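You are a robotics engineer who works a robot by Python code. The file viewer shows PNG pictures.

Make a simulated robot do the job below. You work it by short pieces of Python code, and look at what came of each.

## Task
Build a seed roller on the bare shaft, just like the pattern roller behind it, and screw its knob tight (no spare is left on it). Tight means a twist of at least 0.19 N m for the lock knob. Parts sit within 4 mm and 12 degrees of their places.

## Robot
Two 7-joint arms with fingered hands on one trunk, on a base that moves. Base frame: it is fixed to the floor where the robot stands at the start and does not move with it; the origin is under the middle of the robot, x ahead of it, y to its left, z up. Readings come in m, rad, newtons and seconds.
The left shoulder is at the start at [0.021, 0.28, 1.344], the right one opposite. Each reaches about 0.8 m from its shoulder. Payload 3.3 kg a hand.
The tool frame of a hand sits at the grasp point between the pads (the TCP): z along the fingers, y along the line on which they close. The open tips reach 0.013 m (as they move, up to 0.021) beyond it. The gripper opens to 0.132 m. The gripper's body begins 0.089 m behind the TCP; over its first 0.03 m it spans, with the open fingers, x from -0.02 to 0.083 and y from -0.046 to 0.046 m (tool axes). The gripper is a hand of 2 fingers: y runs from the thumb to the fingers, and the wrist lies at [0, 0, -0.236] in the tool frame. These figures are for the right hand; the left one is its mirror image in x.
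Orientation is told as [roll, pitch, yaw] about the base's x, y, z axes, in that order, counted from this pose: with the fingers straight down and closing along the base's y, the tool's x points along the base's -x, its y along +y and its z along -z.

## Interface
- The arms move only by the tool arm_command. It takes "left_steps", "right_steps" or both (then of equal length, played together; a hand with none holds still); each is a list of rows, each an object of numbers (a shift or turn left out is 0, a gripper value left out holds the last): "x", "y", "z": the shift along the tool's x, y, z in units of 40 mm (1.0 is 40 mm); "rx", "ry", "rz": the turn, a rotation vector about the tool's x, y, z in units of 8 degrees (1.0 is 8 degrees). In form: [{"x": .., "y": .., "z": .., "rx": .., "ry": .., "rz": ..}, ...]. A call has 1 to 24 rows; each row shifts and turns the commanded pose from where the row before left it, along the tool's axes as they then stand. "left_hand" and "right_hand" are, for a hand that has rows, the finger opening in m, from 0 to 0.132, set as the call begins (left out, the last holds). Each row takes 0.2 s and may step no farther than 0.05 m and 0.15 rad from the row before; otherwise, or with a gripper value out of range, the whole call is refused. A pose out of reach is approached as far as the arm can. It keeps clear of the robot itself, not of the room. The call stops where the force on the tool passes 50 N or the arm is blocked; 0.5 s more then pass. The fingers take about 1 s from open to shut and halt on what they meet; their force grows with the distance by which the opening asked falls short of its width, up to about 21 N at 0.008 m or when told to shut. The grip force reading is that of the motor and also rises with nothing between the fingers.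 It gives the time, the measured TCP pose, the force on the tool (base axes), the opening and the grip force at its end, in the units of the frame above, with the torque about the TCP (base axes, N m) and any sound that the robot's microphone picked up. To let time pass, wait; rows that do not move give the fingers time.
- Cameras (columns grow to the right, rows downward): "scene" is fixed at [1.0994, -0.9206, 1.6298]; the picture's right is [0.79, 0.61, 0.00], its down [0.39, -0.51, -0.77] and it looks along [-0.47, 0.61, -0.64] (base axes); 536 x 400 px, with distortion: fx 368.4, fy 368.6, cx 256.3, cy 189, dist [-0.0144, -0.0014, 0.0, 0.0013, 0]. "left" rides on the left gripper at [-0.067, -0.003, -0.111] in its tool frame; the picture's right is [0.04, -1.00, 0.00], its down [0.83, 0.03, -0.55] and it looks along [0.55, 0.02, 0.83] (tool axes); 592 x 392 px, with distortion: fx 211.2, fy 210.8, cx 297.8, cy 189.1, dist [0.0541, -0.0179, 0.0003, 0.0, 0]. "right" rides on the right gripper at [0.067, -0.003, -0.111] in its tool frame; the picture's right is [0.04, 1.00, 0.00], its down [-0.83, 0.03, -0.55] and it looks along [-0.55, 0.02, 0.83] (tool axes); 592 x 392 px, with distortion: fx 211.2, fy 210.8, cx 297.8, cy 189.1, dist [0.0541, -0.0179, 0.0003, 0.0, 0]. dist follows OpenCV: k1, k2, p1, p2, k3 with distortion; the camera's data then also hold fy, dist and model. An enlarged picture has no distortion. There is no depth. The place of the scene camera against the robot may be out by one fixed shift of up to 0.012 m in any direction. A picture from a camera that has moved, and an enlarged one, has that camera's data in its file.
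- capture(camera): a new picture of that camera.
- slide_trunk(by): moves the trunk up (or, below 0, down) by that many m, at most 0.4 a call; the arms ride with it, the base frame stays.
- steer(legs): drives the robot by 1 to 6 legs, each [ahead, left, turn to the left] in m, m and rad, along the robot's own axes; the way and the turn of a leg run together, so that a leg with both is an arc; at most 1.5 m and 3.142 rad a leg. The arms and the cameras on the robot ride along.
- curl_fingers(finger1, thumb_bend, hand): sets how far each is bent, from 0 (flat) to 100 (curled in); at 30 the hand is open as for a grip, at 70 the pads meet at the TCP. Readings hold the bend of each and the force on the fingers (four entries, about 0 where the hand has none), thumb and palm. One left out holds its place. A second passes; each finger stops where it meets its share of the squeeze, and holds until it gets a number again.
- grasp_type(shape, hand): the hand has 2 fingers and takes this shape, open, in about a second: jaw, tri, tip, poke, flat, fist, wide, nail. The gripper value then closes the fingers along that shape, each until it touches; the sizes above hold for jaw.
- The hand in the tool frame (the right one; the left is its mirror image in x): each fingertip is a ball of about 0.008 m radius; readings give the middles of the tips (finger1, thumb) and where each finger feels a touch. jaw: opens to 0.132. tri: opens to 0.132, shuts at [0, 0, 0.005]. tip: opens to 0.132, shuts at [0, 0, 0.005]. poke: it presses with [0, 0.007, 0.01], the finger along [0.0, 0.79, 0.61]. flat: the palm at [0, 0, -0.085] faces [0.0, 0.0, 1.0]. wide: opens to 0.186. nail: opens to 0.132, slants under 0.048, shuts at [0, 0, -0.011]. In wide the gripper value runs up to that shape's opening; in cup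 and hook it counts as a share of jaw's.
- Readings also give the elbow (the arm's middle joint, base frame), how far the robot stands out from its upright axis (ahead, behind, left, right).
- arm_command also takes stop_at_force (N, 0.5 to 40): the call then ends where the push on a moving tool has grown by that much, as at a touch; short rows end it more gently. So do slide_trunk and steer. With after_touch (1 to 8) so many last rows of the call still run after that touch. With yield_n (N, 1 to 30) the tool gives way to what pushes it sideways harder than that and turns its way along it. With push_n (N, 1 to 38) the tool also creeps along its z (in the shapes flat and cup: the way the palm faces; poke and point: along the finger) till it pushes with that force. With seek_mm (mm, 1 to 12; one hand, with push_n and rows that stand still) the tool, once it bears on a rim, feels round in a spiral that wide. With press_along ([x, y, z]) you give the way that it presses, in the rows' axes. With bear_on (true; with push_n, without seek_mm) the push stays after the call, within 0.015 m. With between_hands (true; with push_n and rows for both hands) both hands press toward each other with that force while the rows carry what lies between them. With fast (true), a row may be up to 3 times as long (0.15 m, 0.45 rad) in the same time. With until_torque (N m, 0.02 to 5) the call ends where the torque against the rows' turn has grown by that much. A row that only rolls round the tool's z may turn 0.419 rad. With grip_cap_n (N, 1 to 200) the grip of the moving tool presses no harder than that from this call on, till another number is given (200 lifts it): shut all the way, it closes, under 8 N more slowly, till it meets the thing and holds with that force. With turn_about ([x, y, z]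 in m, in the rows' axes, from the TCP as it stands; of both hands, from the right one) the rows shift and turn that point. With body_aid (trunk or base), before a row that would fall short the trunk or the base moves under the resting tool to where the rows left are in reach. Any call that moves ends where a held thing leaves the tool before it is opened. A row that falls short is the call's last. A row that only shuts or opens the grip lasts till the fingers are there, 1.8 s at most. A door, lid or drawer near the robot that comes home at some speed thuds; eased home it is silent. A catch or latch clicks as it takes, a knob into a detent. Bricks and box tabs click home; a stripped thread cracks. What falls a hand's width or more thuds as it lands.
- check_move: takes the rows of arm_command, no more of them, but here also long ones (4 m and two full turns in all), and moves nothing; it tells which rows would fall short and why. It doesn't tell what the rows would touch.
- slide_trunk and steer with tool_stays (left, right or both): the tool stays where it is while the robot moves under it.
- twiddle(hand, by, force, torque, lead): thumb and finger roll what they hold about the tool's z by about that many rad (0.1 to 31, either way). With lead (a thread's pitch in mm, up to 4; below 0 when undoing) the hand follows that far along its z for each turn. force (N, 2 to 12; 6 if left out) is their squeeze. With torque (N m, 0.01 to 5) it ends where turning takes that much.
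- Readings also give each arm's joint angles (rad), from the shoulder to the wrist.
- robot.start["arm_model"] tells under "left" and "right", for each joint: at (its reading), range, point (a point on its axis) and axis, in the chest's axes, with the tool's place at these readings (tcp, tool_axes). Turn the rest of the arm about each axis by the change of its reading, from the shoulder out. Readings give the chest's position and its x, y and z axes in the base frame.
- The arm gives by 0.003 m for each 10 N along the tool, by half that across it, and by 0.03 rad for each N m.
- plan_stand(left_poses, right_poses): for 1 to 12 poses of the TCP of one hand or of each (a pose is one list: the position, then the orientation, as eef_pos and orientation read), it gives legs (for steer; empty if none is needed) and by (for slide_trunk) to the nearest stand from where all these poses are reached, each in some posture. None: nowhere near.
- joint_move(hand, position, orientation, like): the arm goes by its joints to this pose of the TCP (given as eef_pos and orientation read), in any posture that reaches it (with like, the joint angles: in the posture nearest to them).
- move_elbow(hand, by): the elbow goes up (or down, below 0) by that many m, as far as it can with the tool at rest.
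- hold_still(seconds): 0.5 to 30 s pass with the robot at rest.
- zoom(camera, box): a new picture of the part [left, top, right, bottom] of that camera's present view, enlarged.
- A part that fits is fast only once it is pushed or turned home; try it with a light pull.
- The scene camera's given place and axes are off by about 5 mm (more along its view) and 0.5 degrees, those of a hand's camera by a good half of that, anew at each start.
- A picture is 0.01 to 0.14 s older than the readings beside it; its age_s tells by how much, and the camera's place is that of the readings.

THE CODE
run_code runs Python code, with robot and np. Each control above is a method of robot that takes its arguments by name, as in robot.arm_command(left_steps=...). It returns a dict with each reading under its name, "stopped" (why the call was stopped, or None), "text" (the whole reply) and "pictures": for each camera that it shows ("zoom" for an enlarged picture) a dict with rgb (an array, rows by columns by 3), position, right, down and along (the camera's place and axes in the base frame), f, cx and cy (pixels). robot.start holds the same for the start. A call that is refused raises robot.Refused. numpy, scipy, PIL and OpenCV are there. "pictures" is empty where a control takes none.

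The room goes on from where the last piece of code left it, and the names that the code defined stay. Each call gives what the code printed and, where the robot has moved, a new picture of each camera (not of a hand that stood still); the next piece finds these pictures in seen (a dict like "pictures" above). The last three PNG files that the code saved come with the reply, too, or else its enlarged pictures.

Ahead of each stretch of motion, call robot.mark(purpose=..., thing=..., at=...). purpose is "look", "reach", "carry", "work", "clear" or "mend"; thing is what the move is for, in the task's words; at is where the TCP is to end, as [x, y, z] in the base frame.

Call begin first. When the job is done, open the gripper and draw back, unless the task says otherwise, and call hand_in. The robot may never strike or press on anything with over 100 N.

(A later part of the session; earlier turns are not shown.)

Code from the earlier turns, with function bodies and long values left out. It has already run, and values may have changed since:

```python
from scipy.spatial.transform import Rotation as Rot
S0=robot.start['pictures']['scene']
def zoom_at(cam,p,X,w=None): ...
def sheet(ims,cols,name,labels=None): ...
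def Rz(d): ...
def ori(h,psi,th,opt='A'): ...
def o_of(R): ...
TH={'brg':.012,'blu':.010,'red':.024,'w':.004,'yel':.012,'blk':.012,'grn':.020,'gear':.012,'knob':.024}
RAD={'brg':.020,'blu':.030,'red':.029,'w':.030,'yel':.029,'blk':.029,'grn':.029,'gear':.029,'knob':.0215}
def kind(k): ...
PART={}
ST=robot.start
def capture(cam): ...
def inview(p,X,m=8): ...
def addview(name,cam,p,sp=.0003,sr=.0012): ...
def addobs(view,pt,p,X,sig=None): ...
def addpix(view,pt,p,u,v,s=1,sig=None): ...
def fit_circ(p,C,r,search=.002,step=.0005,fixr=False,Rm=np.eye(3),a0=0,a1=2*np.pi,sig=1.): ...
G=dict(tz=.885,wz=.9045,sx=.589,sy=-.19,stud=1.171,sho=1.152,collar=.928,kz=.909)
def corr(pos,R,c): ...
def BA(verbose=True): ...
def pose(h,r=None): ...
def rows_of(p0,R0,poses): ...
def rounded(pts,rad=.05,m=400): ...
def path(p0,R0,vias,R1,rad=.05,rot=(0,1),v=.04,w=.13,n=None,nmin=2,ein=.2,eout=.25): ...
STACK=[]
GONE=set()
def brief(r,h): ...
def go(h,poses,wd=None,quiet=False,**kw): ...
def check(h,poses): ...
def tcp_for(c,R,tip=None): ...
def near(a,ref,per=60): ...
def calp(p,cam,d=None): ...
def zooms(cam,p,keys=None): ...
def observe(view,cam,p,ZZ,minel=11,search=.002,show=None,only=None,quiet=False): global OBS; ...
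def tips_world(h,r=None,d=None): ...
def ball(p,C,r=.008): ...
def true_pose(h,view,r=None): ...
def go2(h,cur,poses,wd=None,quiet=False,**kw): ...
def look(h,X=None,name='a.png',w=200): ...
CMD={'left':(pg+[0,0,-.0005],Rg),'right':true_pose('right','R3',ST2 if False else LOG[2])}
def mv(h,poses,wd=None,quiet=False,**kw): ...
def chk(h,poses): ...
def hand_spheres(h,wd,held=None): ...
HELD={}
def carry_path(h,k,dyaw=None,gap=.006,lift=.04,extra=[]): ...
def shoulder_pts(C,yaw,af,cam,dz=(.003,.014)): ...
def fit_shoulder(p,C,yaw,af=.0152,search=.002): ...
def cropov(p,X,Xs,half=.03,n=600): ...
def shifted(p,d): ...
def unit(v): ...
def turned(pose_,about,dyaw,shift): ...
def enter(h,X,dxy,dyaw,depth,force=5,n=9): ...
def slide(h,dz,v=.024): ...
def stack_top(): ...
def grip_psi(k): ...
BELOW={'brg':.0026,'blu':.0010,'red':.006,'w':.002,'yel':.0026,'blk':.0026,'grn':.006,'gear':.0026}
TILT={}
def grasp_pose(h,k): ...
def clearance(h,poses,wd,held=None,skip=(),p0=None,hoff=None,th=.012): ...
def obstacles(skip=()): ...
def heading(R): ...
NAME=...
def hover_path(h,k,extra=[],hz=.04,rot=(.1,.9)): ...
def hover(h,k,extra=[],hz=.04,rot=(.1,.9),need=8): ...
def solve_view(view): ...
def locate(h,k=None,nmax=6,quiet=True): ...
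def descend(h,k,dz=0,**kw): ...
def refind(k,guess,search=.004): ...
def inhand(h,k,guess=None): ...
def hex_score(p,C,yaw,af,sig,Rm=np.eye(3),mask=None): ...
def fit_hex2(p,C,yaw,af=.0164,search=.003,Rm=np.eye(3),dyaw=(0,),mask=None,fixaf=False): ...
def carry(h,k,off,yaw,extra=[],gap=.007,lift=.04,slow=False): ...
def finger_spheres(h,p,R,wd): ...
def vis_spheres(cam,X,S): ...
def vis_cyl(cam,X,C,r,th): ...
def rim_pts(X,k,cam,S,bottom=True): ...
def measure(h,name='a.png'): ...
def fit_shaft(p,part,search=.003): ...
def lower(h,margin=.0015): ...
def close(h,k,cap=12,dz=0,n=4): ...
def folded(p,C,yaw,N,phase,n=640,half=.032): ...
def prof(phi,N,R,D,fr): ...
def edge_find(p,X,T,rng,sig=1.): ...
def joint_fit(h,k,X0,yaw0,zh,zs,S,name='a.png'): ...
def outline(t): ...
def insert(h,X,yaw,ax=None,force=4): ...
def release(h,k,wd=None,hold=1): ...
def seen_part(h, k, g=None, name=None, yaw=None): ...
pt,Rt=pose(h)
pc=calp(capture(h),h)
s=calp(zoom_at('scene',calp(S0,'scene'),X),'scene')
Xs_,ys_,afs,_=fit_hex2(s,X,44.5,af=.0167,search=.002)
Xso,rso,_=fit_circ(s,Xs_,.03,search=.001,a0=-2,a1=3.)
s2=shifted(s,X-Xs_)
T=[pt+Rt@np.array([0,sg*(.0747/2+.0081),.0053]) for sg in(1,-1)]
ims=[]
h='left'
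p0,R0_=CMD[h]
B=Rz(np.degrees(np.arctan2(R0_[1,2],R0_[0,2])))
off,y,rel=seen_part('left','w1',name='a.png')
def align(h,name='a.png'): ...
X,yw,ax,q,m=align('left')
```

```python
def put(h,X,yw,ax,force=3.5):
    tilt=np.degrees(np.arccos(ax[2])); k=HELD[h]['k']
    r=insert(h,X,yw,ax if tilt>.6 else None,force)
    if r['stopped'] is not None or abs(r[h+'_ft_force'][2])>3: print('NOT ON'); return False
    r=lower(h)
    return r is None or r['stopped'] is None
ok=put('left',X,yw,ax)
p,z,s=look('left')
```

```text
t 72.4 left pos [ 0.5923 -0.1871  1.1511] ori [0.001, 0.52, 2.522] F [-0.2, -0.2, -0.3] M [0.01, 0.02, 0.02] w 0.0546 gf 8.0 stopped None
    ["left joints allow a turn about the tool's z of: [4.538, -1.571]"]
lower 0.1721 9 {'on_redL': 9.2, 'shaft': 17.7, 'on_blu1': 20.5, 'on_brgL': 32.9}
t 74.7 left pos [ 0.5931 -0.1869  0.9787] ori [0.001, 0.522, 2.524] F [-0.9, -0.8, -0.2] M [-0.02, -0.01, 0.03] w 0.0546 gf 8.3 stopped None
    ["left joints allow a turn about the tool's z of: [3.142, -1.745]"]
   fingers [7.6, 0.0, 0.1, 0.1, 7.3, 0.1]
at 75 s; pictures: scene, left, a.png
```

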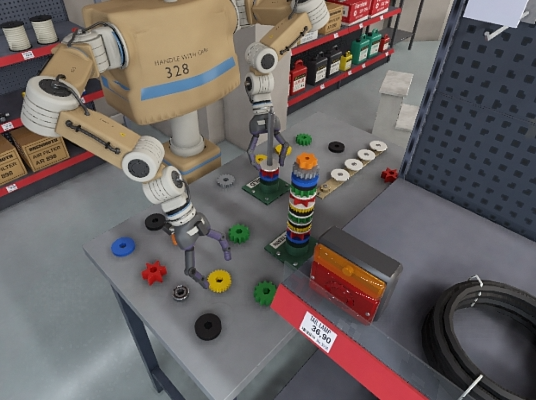

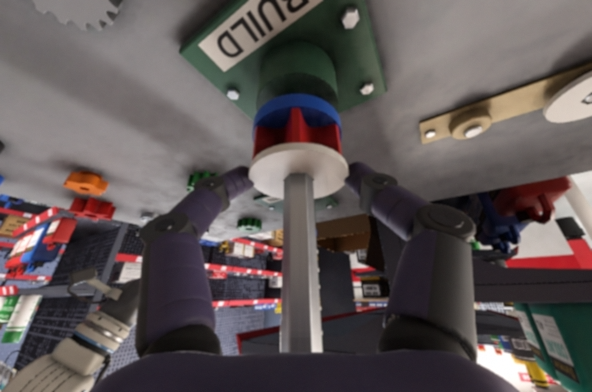

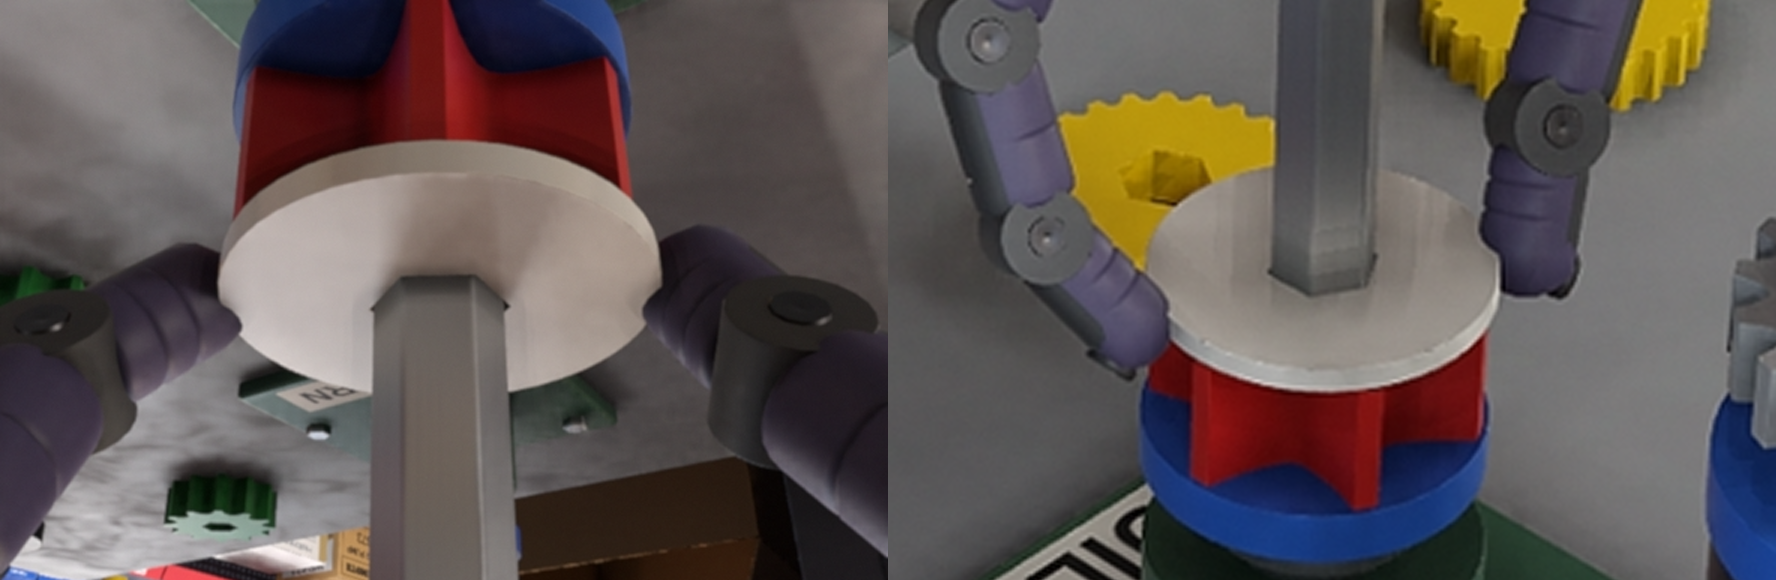

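```python
TIPERR={'left':np.array([-.0012,0,.0004]),'right':np.array([0,0,.0003])}
def fix_on(h,k):
    off,y,rel=seen_part(h,k,g=PART[k]['c'])
    R=pose(h)[1]; B=Rz(np.degrees(np.arctan2(R[1,2],R[0,2])))
    pn=PART[k]['c']-R@off+B@TIPERR[h]
    print('   fix',np.round((pn-CMD[h][0])*1e3,1),'yaw %.1f vs %.1f'%(y,PART[k]['yaw']),'ori err',np.round(Rot.from_matrix(R@CMD[h][1].T).as_rotvec()*1e3,1))
    assert np.linalg.norm(pn-CMD[h][0])<.007 and abs(y-PART[k]['yaw'])<3
    CMD[h]=(pn,CMD[h][1])
STACK.append('w1')
release('left','w1',wd=.074); hover('left','blkL')
fix_on('right','yelR')
r=descend('right','yelR'); print(r['right_finger forces'])
off,y,rel=seen_part('right','yelR',name='a.png')
def tipcheck(h,k,off,name='b.png'):
    pt,Rt=pose(h); X=pt+Rt@off; pc=calp(capture(h),h)
    s=calp(zoom_at('scene',calp(S0,'scene'),X),'scene'); Xs_,ys_,afs,_=fit_hex2(s,X,PART[k]['yaw'],af=.0167,search=.002); print('scene-hand',(Xs_-X)*1e3)
    s2=shifted(s,X-Xs_); T=[pt+Rt@np.array([0,sg*(ST[h+'_gripper_width']/2+.0081),.0053]) for sg in(1,-1)]; ims=[]
    for t in T:
        zt=calp(zoom_at(h,pc,t),h); ims.append(cropov(zt,t,[ball(zt,t)],half=.015,n=450))
    for t in T: ims.append(cropov(s2,t,[ball(s2,t)],half=.015,n=450))
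    sheet(ims,4,name)
tipcheck('right','yelR',off)
```

```text
release 5 {'on_w1': 6.4, 'on_redL': 18.7, 'on_blu1': 23.6, 'shaft': 23.8}
t 76.9 left pos [ 0.5432 -0.1518  1.0135] ori [0.003, 0.522, 2.524] F [-0.6, 1.0, 0.4] M [-0.01, -0.03, -0.02] w 0.0741 gf 0.1 stopped None
    ["left joints allow a turn about the tool's z of: [4.712, -1.396]"]
!! off by [ 2.6934 -2.247  -2.4792]
hover blkL 10 {'blkL': 32.7, 'table': 41.4, 'on_w1': 44.2, 'grnL': 49.9}
t 80.0 left pos [0.6501 0.1505 0.9348] ori [-0.004, 0.521, 2.261] F [-0.3, 0.1, -0.1] M [0.02, -0.01, -0.02] w 0.0742 gf 0.2 stopped None
    ["left joints allow a turn about the tool's z of: [2.793, -3.142]"]
seen yelR top from tips (along,left,up) [  0.1   3.  -37.4] yaw 30.8 dil [-0.13  0.07] inl 0.98
   fix [ 0.3 -3.   0.3] yaw 30.8 vs 30.6 ori err [-3.7  1.1  2.6]
descend yelR 3 {'table': 1.4, 'brgR': 26.0, 'blkF': 40.7, 'redR': 43.8}
t 81.6 right pos [ 0.704  -0.5444  0.8955] ori [-0.004, -0.522, 0.146] F [0.1, -0.6, -0.7] M [0.0, -0.02, -0.01] w 0.0737 gf 0.0 stopped None
    ["right joints allow a turn about the tool's z of: [6.109, -3.665]"]
[0.1, 0.0, 0.0, 0.0, 0.0, 0.0]
seen yelR top from tips (along,left,up) [-0.4 -0.6  2.5] yaw 30.8 dil [-0.11  0.08] inl 0.99
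scene-hand [ 1.6956 -1.717   0.    ]
at 82 s; pictures: scene, right, left, a.png, b.png
```

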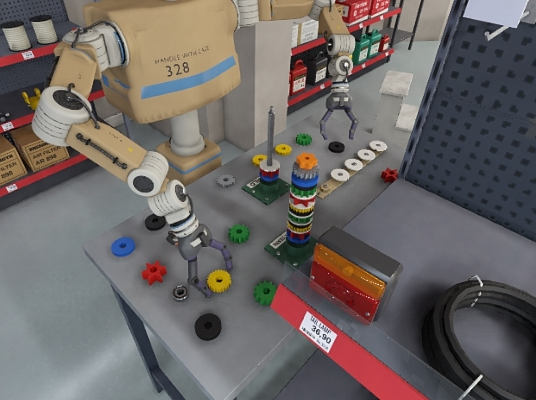

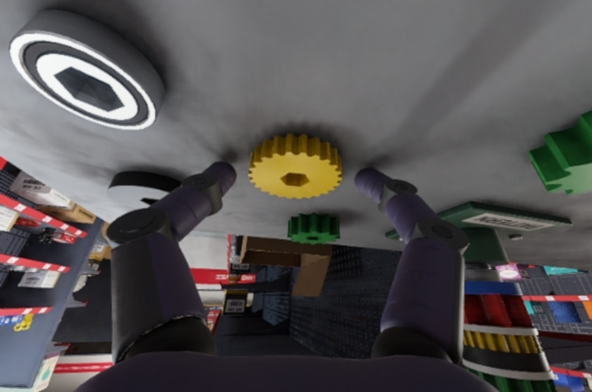

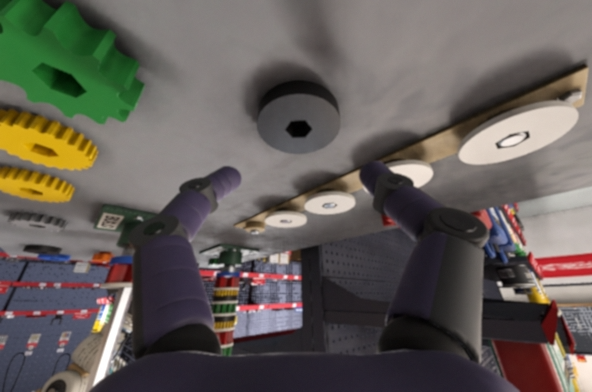

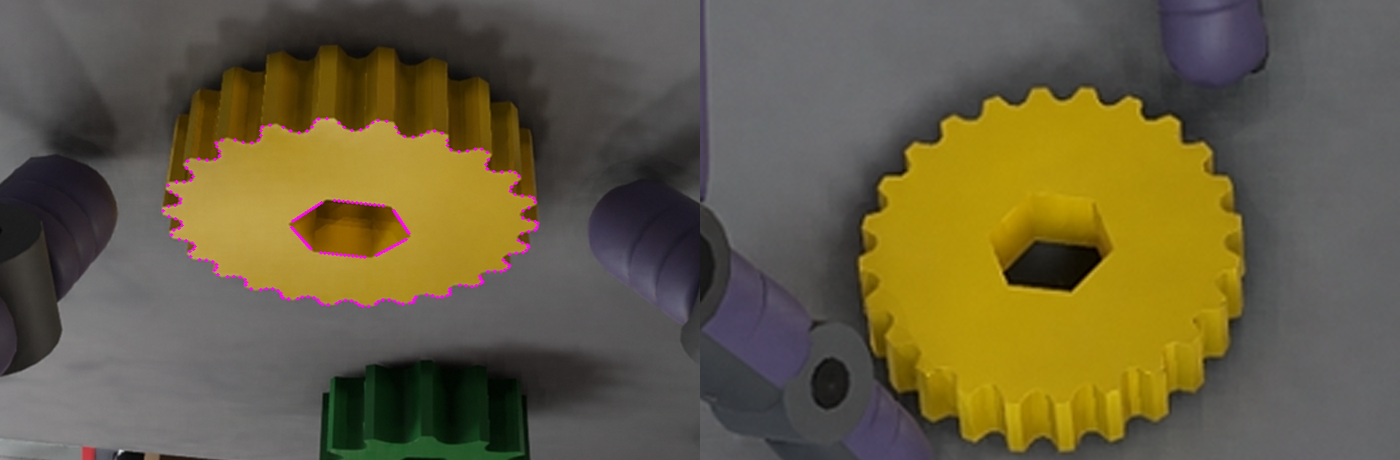

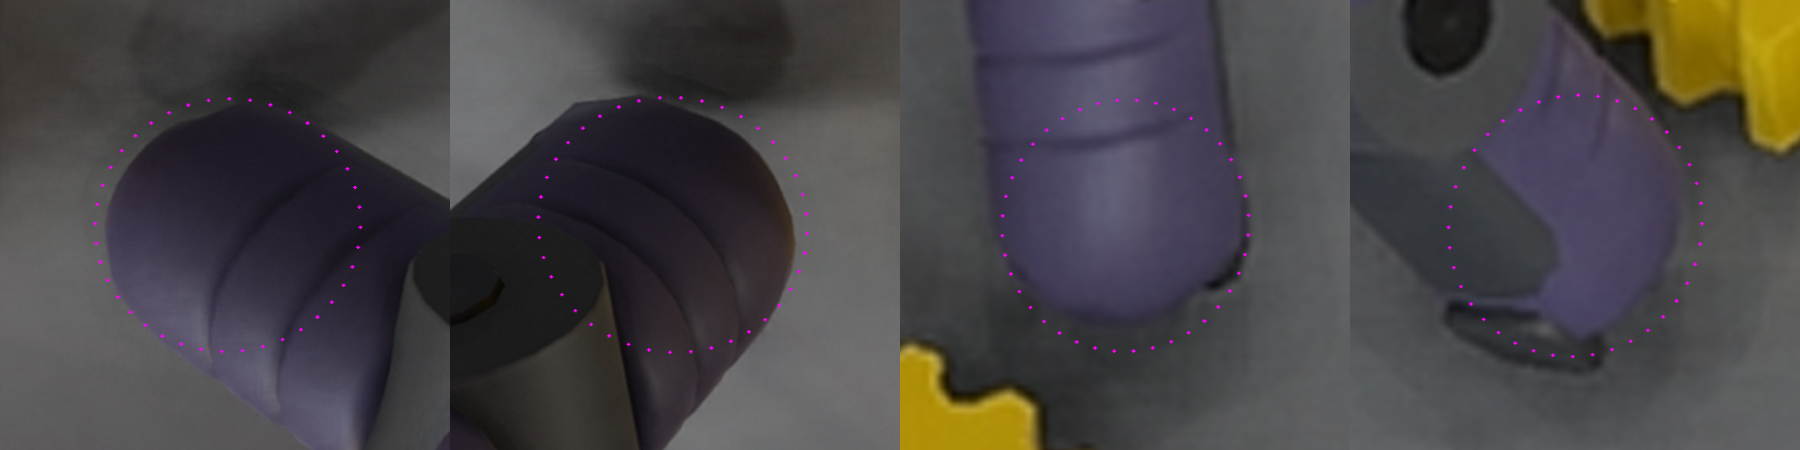

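```python
TIPERR['right']=np.array([-.0008,0,.0013])
h='right'; p0,R0_=CMD[h]; mv(h,[(p0-[0,0,.0016],R0_)],wd=.066)
print(ST['right_finger forces'])
r=close('right','yelR',cap=8)
off,y,rel=seen_part('right','yelR',name='a.png')
```

```text
t 82.2 right pos [ 0.7047 -0.5449  0.8953] ori [0.002, -0.521, 0.143] F [1.0, 0.5, 2.1] M [0.11, 0.01, 0.01] w 0.0655 gf 0.0 stopped None
    ["right joints allow a turn about the tool's z of: [6.109, -3.665]"]
[2.2, 0.0, 0.1, 0.0, 0.0, 0.0]
t 83.1 right pos [ 0.704  -0.5455  0.8945] ori [0.002, -0.521, 0.143] F [0.5, 0.8, 3.2] M [0.1, 0.0, -0.01] w 0.052 gf 8.5 stopped None
    ["right joints allow a turn about the tool's z of: [6.109, -3.665]"]
   fingers [8.8, 0.0, 0.0, 0.0, 6.7, 0.0] [[-0.0001, 0.0342, 0.0047], [-0.0002, -0.0343, 0.0039]]
seen yelR top from tips (along,left,up) [ 0.9 -0.2  2.7] yaw 30.2 dil [-0.01  0.13] inl 0.96
at 83 s; pictures: scene, right, a.png
```

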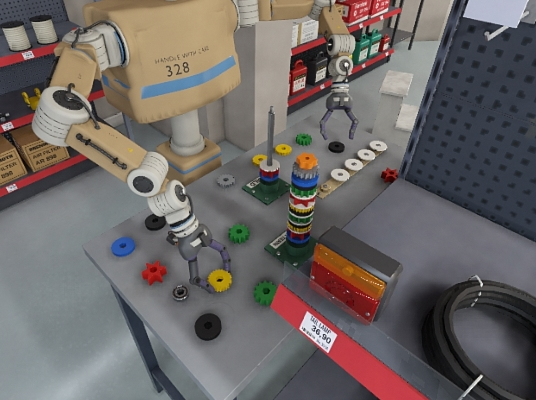

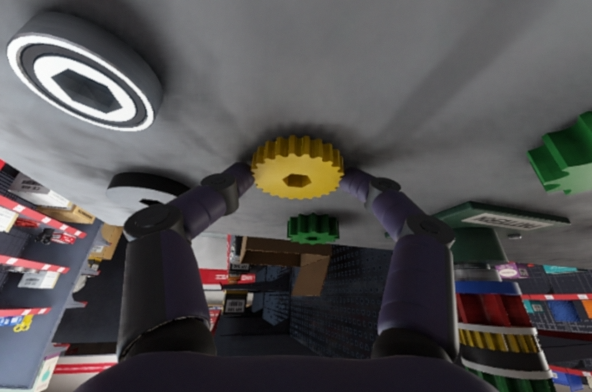

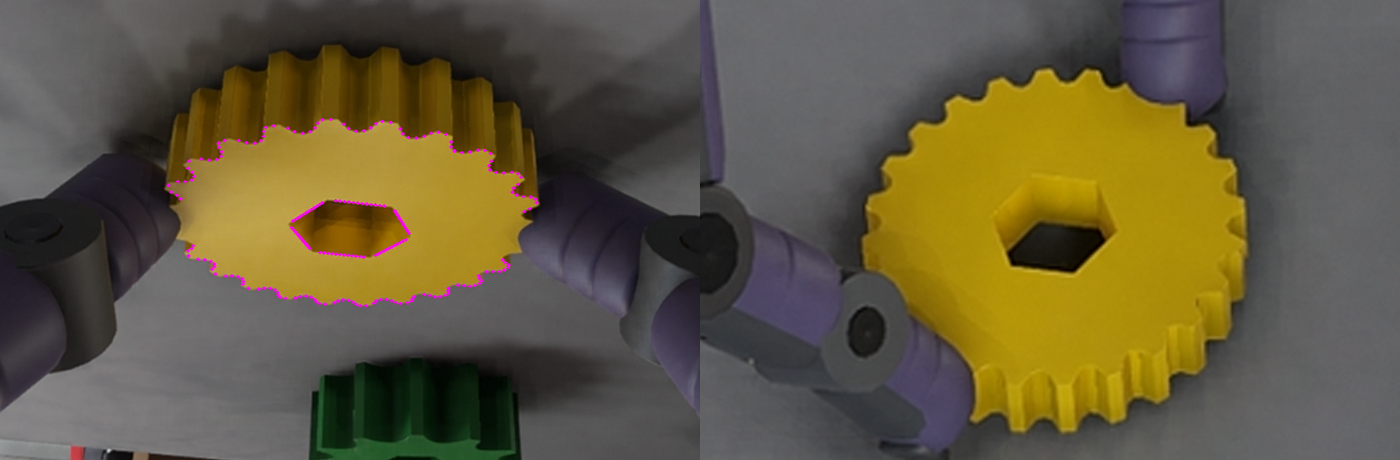

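```python
def grasp_pose(h,k):
    R=ori(h,grip_psi(k),TILT.get(k,30))
    if kind(k) not in('red','grn'):
        a=heading(R); s=np.sign(np.cross(a,R[:,1])[2]); R=Rot.from_rotvec(a*.010*s).as_matrix()@R   # level the two tips
    return tcp_for(PART[k]['c']-[0,0,BELOW[kind(k)]],R),R
print(grasp_pose('right','blkR')[1][:,1],grasp_pose('left','blkL')[1][:,1])
carry('right','yelR',off,y,gap=.012,slow=True)
X,yw,ax,q,m=align('right')
```

```text
[-0.7384  0.6743  0.01  ] [-0.7727 -0.6347  0.01  ]
carry yelR 19 heading 31.5 {'shaft': 12.0, 'table': 24.3, 'brgR': 43.3, 'blkF': 58.2}
t 87.8 right pos [ 0.5901 -0.1872  1.193 ] ori [0.001, -0.521, 0.552] F [-0.4, 0.1, -0.3] M [0.02, 0.03, 0.01] w 0.0518 gf 7.4 stopped None
    ["right joints allow a turn about the tool's z of: [1.92, -4.538]"]
shaft [ 1.1 -1.   0.5] ac 18.06 sc 0.28 n 60 | hole yaw 53.4 af 16.89 sc 0.44 |  | scene sc 0.34 nhex 37
hole-shaft [ 0.14  4.04 39.74] miss -0.25 w [0.15 0.58 0.8 ]  by size [-0.17  3.9  40.06]  planned z 41.0
joint: hole-shaft [-0.07  3.89 39.73] yaw 53.2 pitch 0.6 roll -0.3 dil [-0.    0.08 -0.13  0.07] rng 1.0 sd [0.13 0.1  0.09 0.18 0.15 0.17] n [156, 72, 81, 41] inl 0.96
at 88 s; pictures: scene, right, a.png
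```

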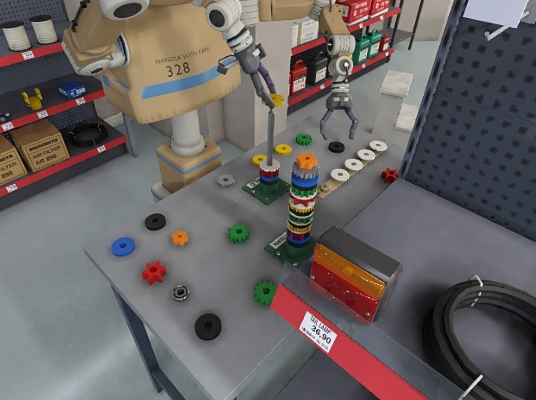

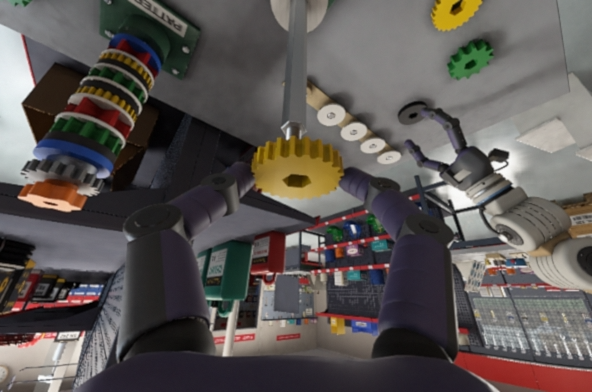

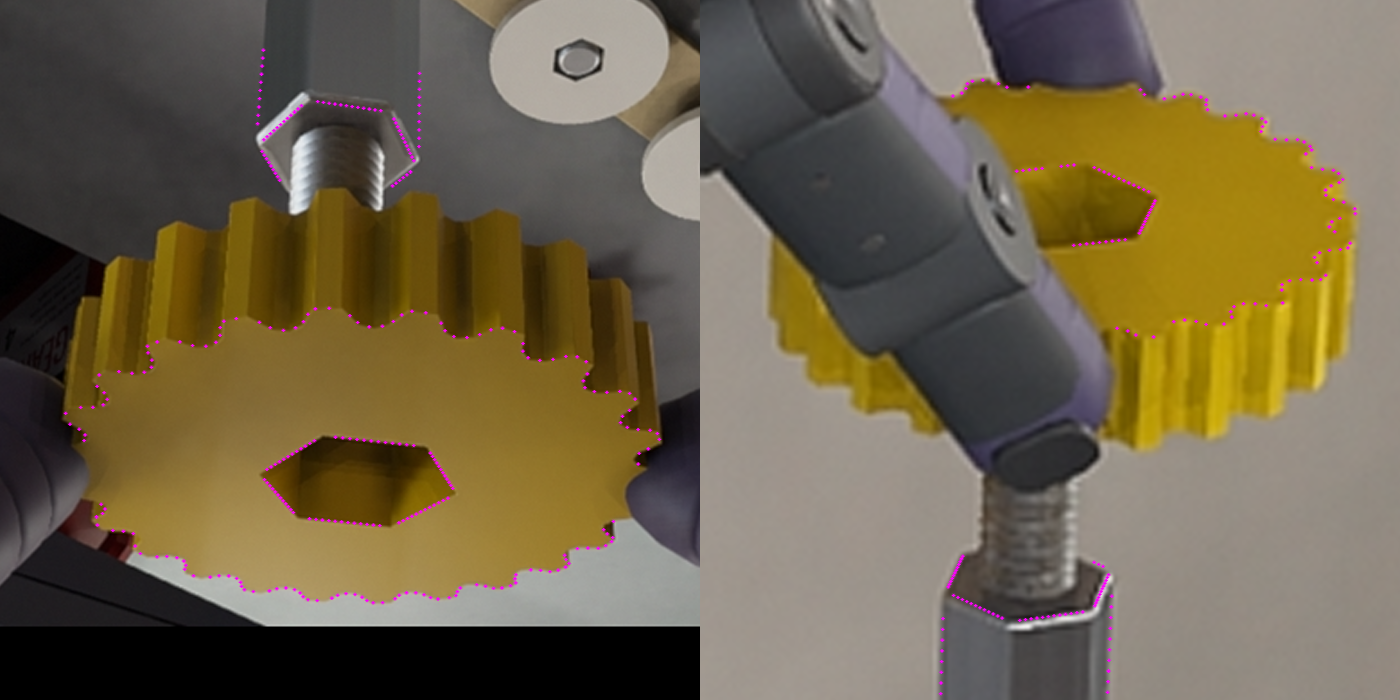

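```python
ok=put('right',X,yw,ax)
p,z,s=look('right',name='b.png')
assert ok and abs(ST['right_ft_force'][2])<8
STACK.append('yelR')
release('right','yelR',wd=.072); hover('right','grnR')
fix_on('left','blkL')
BELOW.update(yel=.0024,blk=.0024,gear=.0024,brg=.0024)
r=descend('left','blkL'); print(r['left_finger forces'])
off,y,rel=seen_part('left','blkL',name='a.png')
```

```text
t 90.0 right pos [ 0.591  -0.1915  1.1546] ori [0.002, -0.53, 0.552] F [-0.1, 0.3, -1.1] M [0.0, -0.01, 0.0] w 0.0518 gf 8.2 stopped None
    ["right joints allow a turn about the tool's z of: [1.745, -4.538]"]
lower 0.1621 9 {'on_w1': 4.3, 'on_redL': 12.8, 'shaft': 13.9, 'on_blu1': 32.3}
t 92.3 right pos [ 0.5904 -0.1924  0.9925] ori [0.003, -0.533, 0.551] F [-0.8, 0.8, 0.1] M [0.02, 0.0, 0.0] w 0.0512 gf 8.1 stopped None
    ["right joints allow a turn about the tool's z of: [2.094, -2.793]"]
   fingers [7.7, 0.0, 0.1, 0.1, 6.6, 0.0]
release 5 {'on_yelR': 4.0, 'on_w1': 8.5, 'on_redL': 20.2, 'shaft': 24.0}
t 94.7 right pos [ 0.5378 -0.2251  1.0289] ori [0.003, -0.533, 0.551] F [-0.3, 0.5, 0.0] M [-0.01, 0.03, 0.03] w 0.0726 gf 0.0 stopped None
    ["right joints allow a turn about the tool's z of: [1.571, -4.363]"]
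hover grnR 7 {'grnR': 29.3, 'on_yelR': 32.8, 'on_w1': 38.2, 'table': 46.0}
t 97.1 right pos [ 0.6452 -0.3994  0.938 ] ori [-0.009, -0.522, 0.502] F [-0.2, 0.2, -0.9] M [0.0, -0.01, 0.02] w 0.0689 gf 0.0 stopped None
    ["right joints allow a turn about the tool's z of: [2.793, -3.665]"]
seen blkL top from tips (along,left,up) [ -1.1   1.2 -39.1] yaw 39.4 dil [-0.    0.15] inl 0.97
   fix [-1.  -0.7  2.1] yaw 39.4 vs 39.4 ori err [ 4.2 -1.   4.5]
descend blkL 3 {'table': 1.1, 'grnL': 30.9, 'w4': 43.0, 'w5': 53.4}
t 98.2 left pos [0.6506 0.1504 0.8939] ori [0.011, 0.526, 2.264] F [-0.1, 0.9, 7.4] M [-0.04, 0.01, 0.02] w 0.0739 gf 0.1 stopped None
    ["left joints allow a turn about the tool's z of: [2.793, -3.316]"]
[4.3, 0.0, 0.0, 0.0, 2.6, 0.0]
seen blkL top from tips (along,left,up) [-2.5 -0.6  1.7] yaw 39.6 dil [-0.    0.14] inl 0.96
at 98 s; pictures: scene, right, left, b.png, a.png
```

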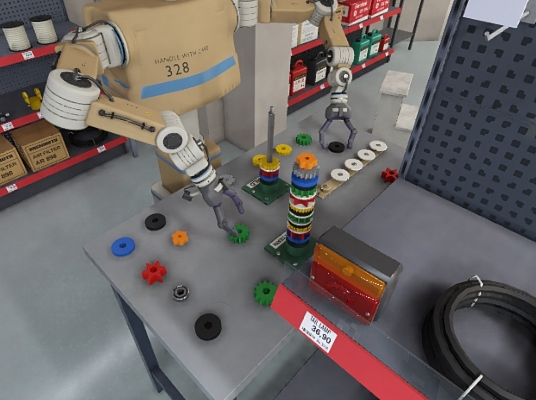

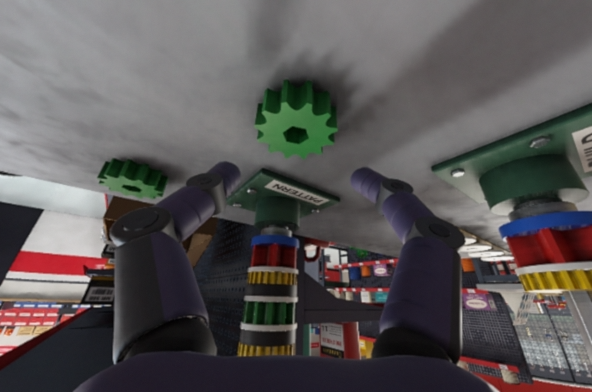

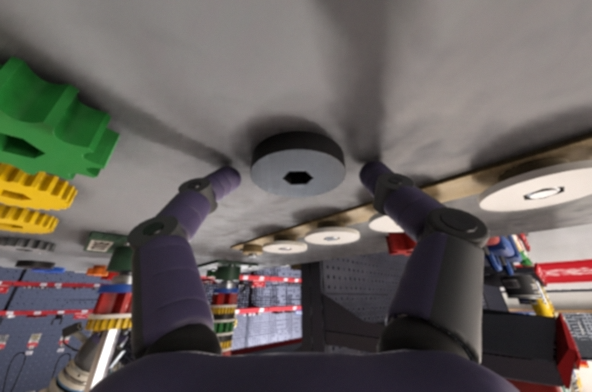

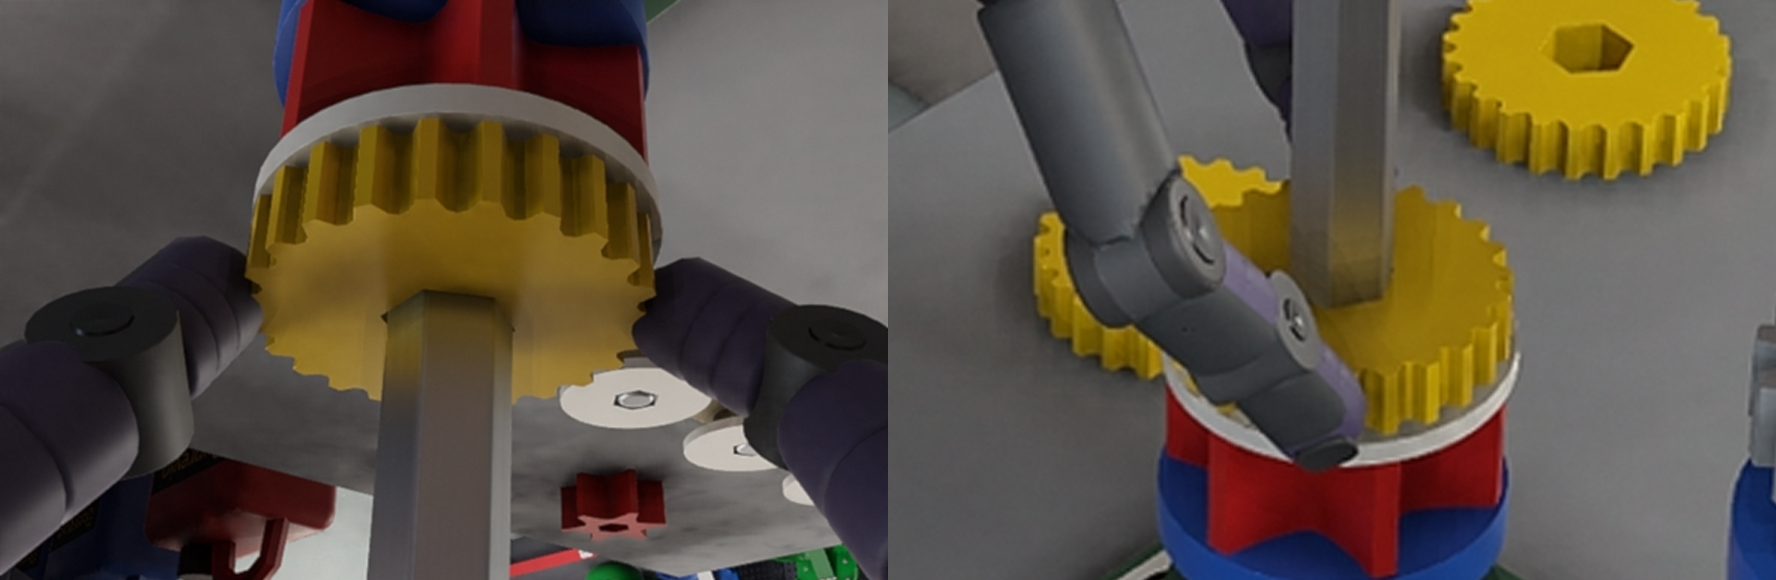

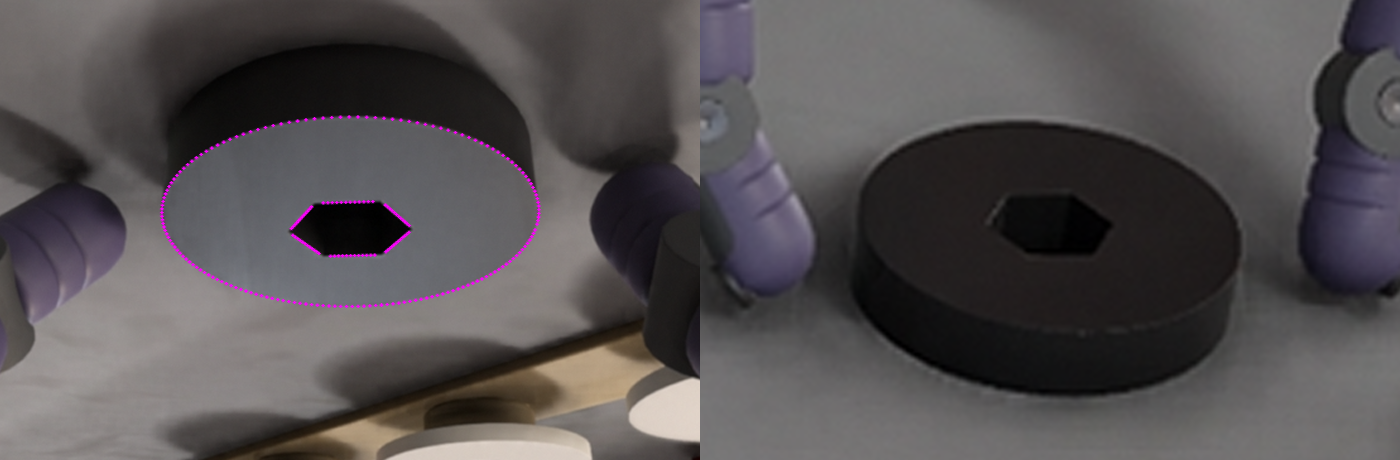

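```python
r=close('left','blkL',cap=8)
off,y,rel=seen_part('left','blkL',name='b.png')
assert .05<ST['left_gripper_width']<.058
BIAS={'left':np.array([.002,-.001,-.001]),'right':np.array([0,.002,-.001])}
def carry(h,k,off,yaw,extra=[],gap=.012,lift=.04,slow=True,want=None):
    GONE.add(k); p0,R0_=CMD[h]; psi=np.degrees(np.arctan2(R0_[1,1],R0_[0,1]))+(-90 if h=='right' else 90); want=(23.5 if h=='right' else -36.5) if want is None else want
    psi=(psi+180)%360-180; dyaw=near(G['syaw']-yaw,want-psi); R1=Rz(dyaw)@R0_
    p1=np.array([G['sx'],G['sy'],G['stud']+gap+TH[kind(k)]])-R1@off-BIAS[h]; HELD[h]=dict(k=k,off=off)
    d=p0-p1; d[2]=0; L=np.linalg.norm(d); d/=L
    pre=[(p0+[0,0,z],R0_) for z in((.003,.008) if slow else ())]; ps0=pre[-1][0] if pre else p0
    vias=[p0+[0,0,lift]]+extra+[p1+d*min(.085,L*.75)+[0,0,.014],p1+[0,0,.012],p1]
    ps=pre+path(ps0,R0_,vias,R1,rad=[.03]+[.06]*len(extra)+[.045,.02],rot=(.1,.85),v=.040,ein=.25)
    cl=clearance(h,ps[len(pre)+1:],ST[h+'_gripper_width'],held=RAD[kind(k)],hoff=off,th=TH[kind(k)],p0=ps[len(pre)][0]); print('carry',k,len(ps),'heading %.1f'%(psi+dyaw),cl)
    assert min(v for j,v in cl.items() if j!='table')>4 and len(ps)<=24 and chk(h,ps)
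    robot.mark(purpose='carry',thing=NAME[kind(k)]+' onto the shaft',at=[float(x) for x in p1*[1,1,0]+[0,0,stack_top()+TH[kind(k)]+.002]])
    r=mv(h,ps); assert r['stopped'] is None
    CMD[h]=(CMD[h][0]+BIAS[h],CMD[h][1]); return r
carry('left','blkL',off,y)
X,yw,ax,q,m=align('left')
```

```text
t 99.4 left pos [0.6515 0.1502 0.894 ] ori [0.004, 0.526, 2.261] F [0.7, -0.3, 5.4] M [0.05, -0.11, 0.02] w 0.0527 gf 7.7 stopped None
    ["left joints allow a turn about the tool's z of: [2.793, -3.316]"]
   fingers [8.3, 0.0, 0.1, 0.1, 10.0, 0.1] [[0.0, 0.0336, 0.0047], [0.0003, -0.0347, 0.0044]]
seen blkL top from tips (along,left,up) [-2.9  1.2  1.8] yaw 39.4 dil [-0.    0.14] inl 0.93
carry blkL 18 heading -36.4 {'shaft': 13.0, 'table': 25.7, 'grnL': 48.4, 'w4': 51.5}
t 104.1 left pos [ 0.5939 -0.189   1.1923] ori [0.012, 0.521, 2.514] F [0.2, 0.4, -0.7] M [0.0, 0.03, -0.02] w 0.0527 gf 7.8 stopped None
    ["left joints allow a turn about the tool's z of: [4.538, -1.745]"]
!! off by [ 3.1359 -0.6277 -4.3295]
shaft [-0.5 -0.4 -0.2] ac 18.11 sc 0.34 n 42 | hole yaw 53.6 af 16.84 sc 0.57 | rim: scale -1.2% off (-0.1,-0.0) pitch -0.3 deg | scene sc 0.77 nhex 60
hole-shaft [-0.98 -0.78 38.52] miss 0.18 w [0.71 0.66 0.26]  by size [-0.03 -1.58 37.78]  planned z 41.0
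joint: hole-shaft [-0.82 -0.94 38.74] yaw 53.8 pitch -0.3 roll -0.2 dil [-0.    0.12 -0.09 -0.  ] rng -1.5 sd [0.08 0.08 0.07 1.69 0.17 0.16] n [138, 72, 125, 72] inl 0.93
at 104 s; pictures: scene, left, b.png, a.png
```

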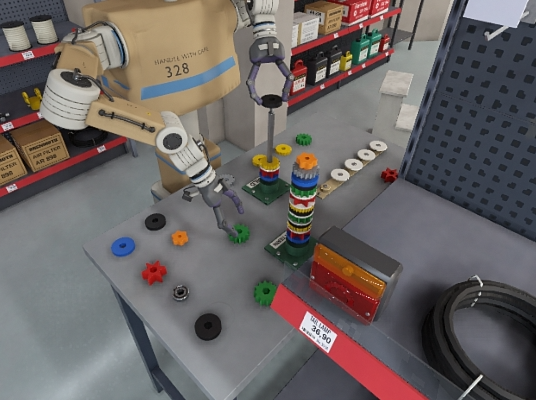

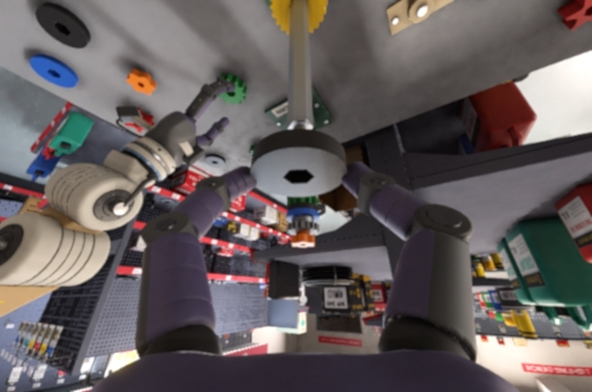

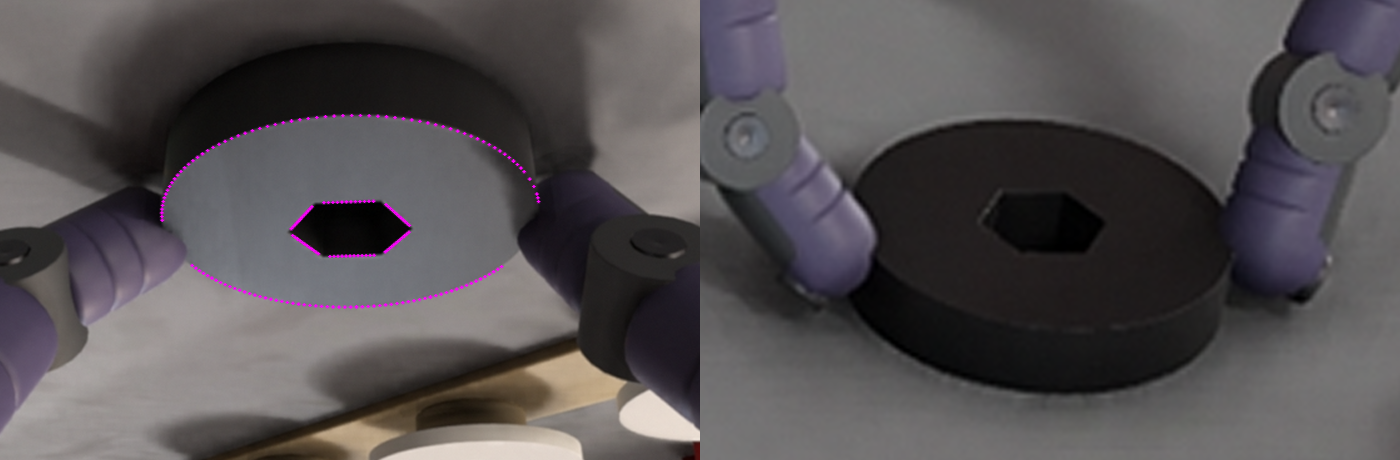

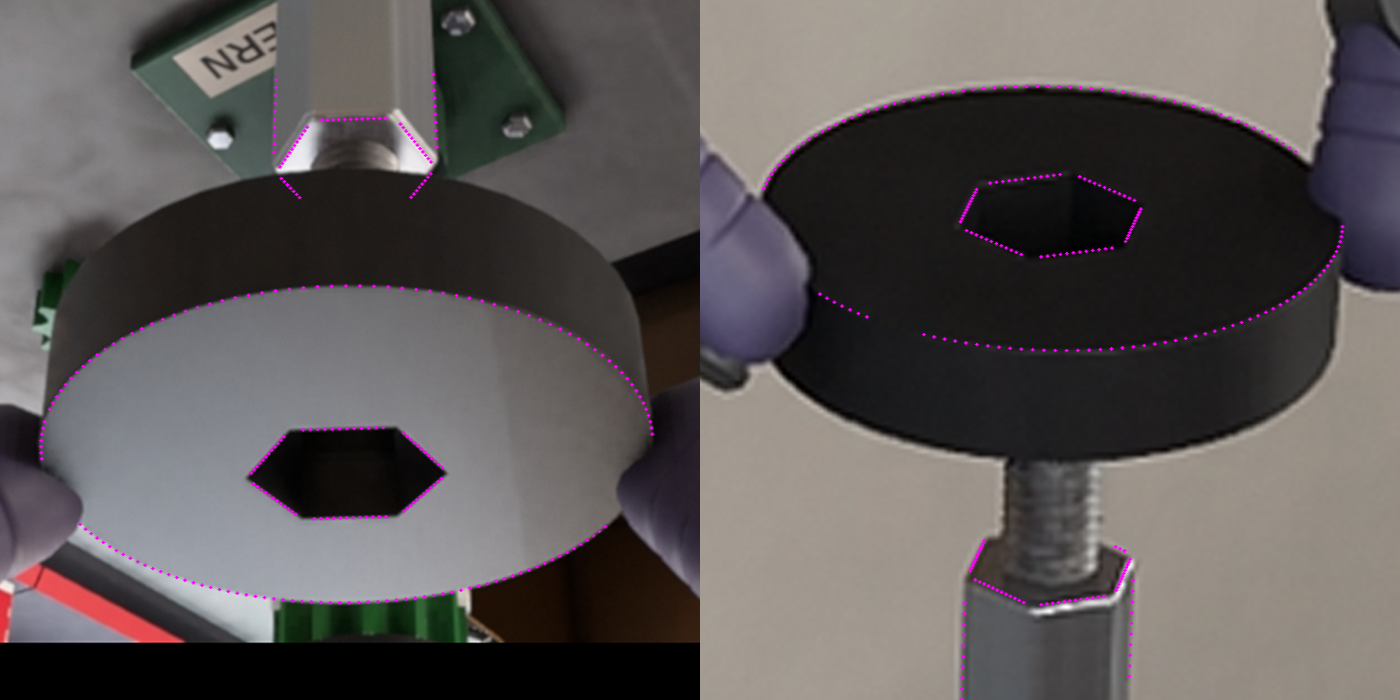

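```python
def finish(h,X,yw,ax,nxt=None,wd=.074,hold=1,**kw):
    k=HELD[h]['k']; ok=put(h,X,yw,ax)
    p,z,s=look(h,name='b.png')
    assert ok and abs(ST[h+'_ft_force'][2])<9
    STACK.append(k); release(h,k,wd=wd,hold=hold)
    if nxt: hover(h,nxt,**kw)
def take(h,k,cap=8,name='c.png',lim=None):
    fix_on(h,k); r=descend(h,k); print('   touch',r[h+'_finger forces'])
    off,y,rel=seen_part(h,k); e=rel-TIPERR[h]; t=kind(k)
    lo,hi={'w':(.0011,.0030),'red':(.003,.009),'grn':(.003,.009),'blu':(-.001,.003)}.get(t,(.0008,.004))
    if not(lo<e[2]<hi and abs(e[0])<.0028 and abs(e[1])<.003):
        print('OFF TARGET',e*1e3); seen_part(h,k,name=name); return None
    close(h,k,cap=cap); off,y,rel=seen_part(h,k,name=name)
    w=ST[h+'_gripper_width']; assert {'red':.026,'grn':.040,'brg':.034}.get(t,.049)<w and ST[h+'_grip_force']>4
    return off,y
finish('left',X,yw,ax,'w2')
g=take('left','w2')
```

```text
t 106.3 left pos [ 0.5935 -0.188   1.1529] ori [0.011, 0.517, 2.514] F [0.4, -0.2, -0.6] M [0.01, -0.01, -0.01] w 0.0527 gf 7.8 stopped None
    ["left joints allow a turn about the tool's z of: [4.538, -1.571]"]
!! off by [-0.0865  0.4324 -3.9875]
lower 0.1501 8 {'on_yelR': 6.7, 'shaft': 17.5, 'on_w1': 18.0, 'on_redL': 25.9}
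t 108.2 left pos [ 0.5944 -0.1877  1.0035] ori [0.009, 0.517, 2.512] F [0.0, -0.9, 1.2] M [0.0, -0.01, -0.01] w 0.0527 gf 8.2 stopped None
    ["left joints allow a turn about the tool's z of: [4.014, -1.745]"]
   fingers [7.2, 0.0, 0.1, 0.0, 7.0, 0.1]
release 5 {'on_blkL': 8.1, 'on_yelR': 13.0, 'shaft': 20.0, 'on_w1': 21.6}
t 110.9 left pos [ 0.5439 -0.1503  1.0396] ori [0.011, 0.517, 2.514] F [-0.1, -0.7, 0.7] M [-0.01, 0.0, 0.03] w 0.0739 gf 0.1 stopped None
    ["left joints allow a turn about the tool's z of: [4.538, -1.396]"]
hover w2 9 {'on_blkL': 16.5, 'on_yelR': 24.8, 'shaft': 29.5, 'w2': 32.4}
t 113.7 left pos [ 0.7426 -0.0015  0.94  ] ori [0.012, 0.52, 2.201] F [-0.6, -0.5, 0.3] M [0.02, -0.03, 0.01] w 0.074 gf 0.2 stopped None
    ["left joints allow a turn about the tool's z of: [3.316, -3.316]"]
seen w2 top from tips (along,left,up) [  1.    1.2 -33.5] yaw 35.4 dil [-0.    0.12] inl 0.97
   fix [-2.3  1.1 -4.1] yaw 35.4 vs 35.7 ori err [2.7 2.4 1.1]
descend w2 3 {'table': 9.7, 'w3': 14.3, 'redF': 71.8, 'w4': 73.7}
t 114.8 left pos [ 0.7445 -0.0045  0.9043] ori [0.012, 0.52, 2.201] F [-0.6, 0.4, -0.1] M [-0.01, 0.0, -0.01] w 0.074 gf 0.2 stopped None
    ["left joints allow a turn about the tool's z of: [3.142, -4.014]"]
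   touch [0.1, 0.0, 0.0, 0.0, 0.0, 0.0]
seen w2 top from tips (along,left,up) [-3.2  1.1  0.2] yaw 35.5 dil [-0.    0.12] inl 1.00
OFF TARGET [-2.0447  1.1406 -0.1868]
seen w2 top from tips (along,left,up) [-3.2  1.1  0.2] yaw 35.4 dil [-0.    0.12] inl 0.99
at 115 s; pictures: scene, left, b.png, c.png
```

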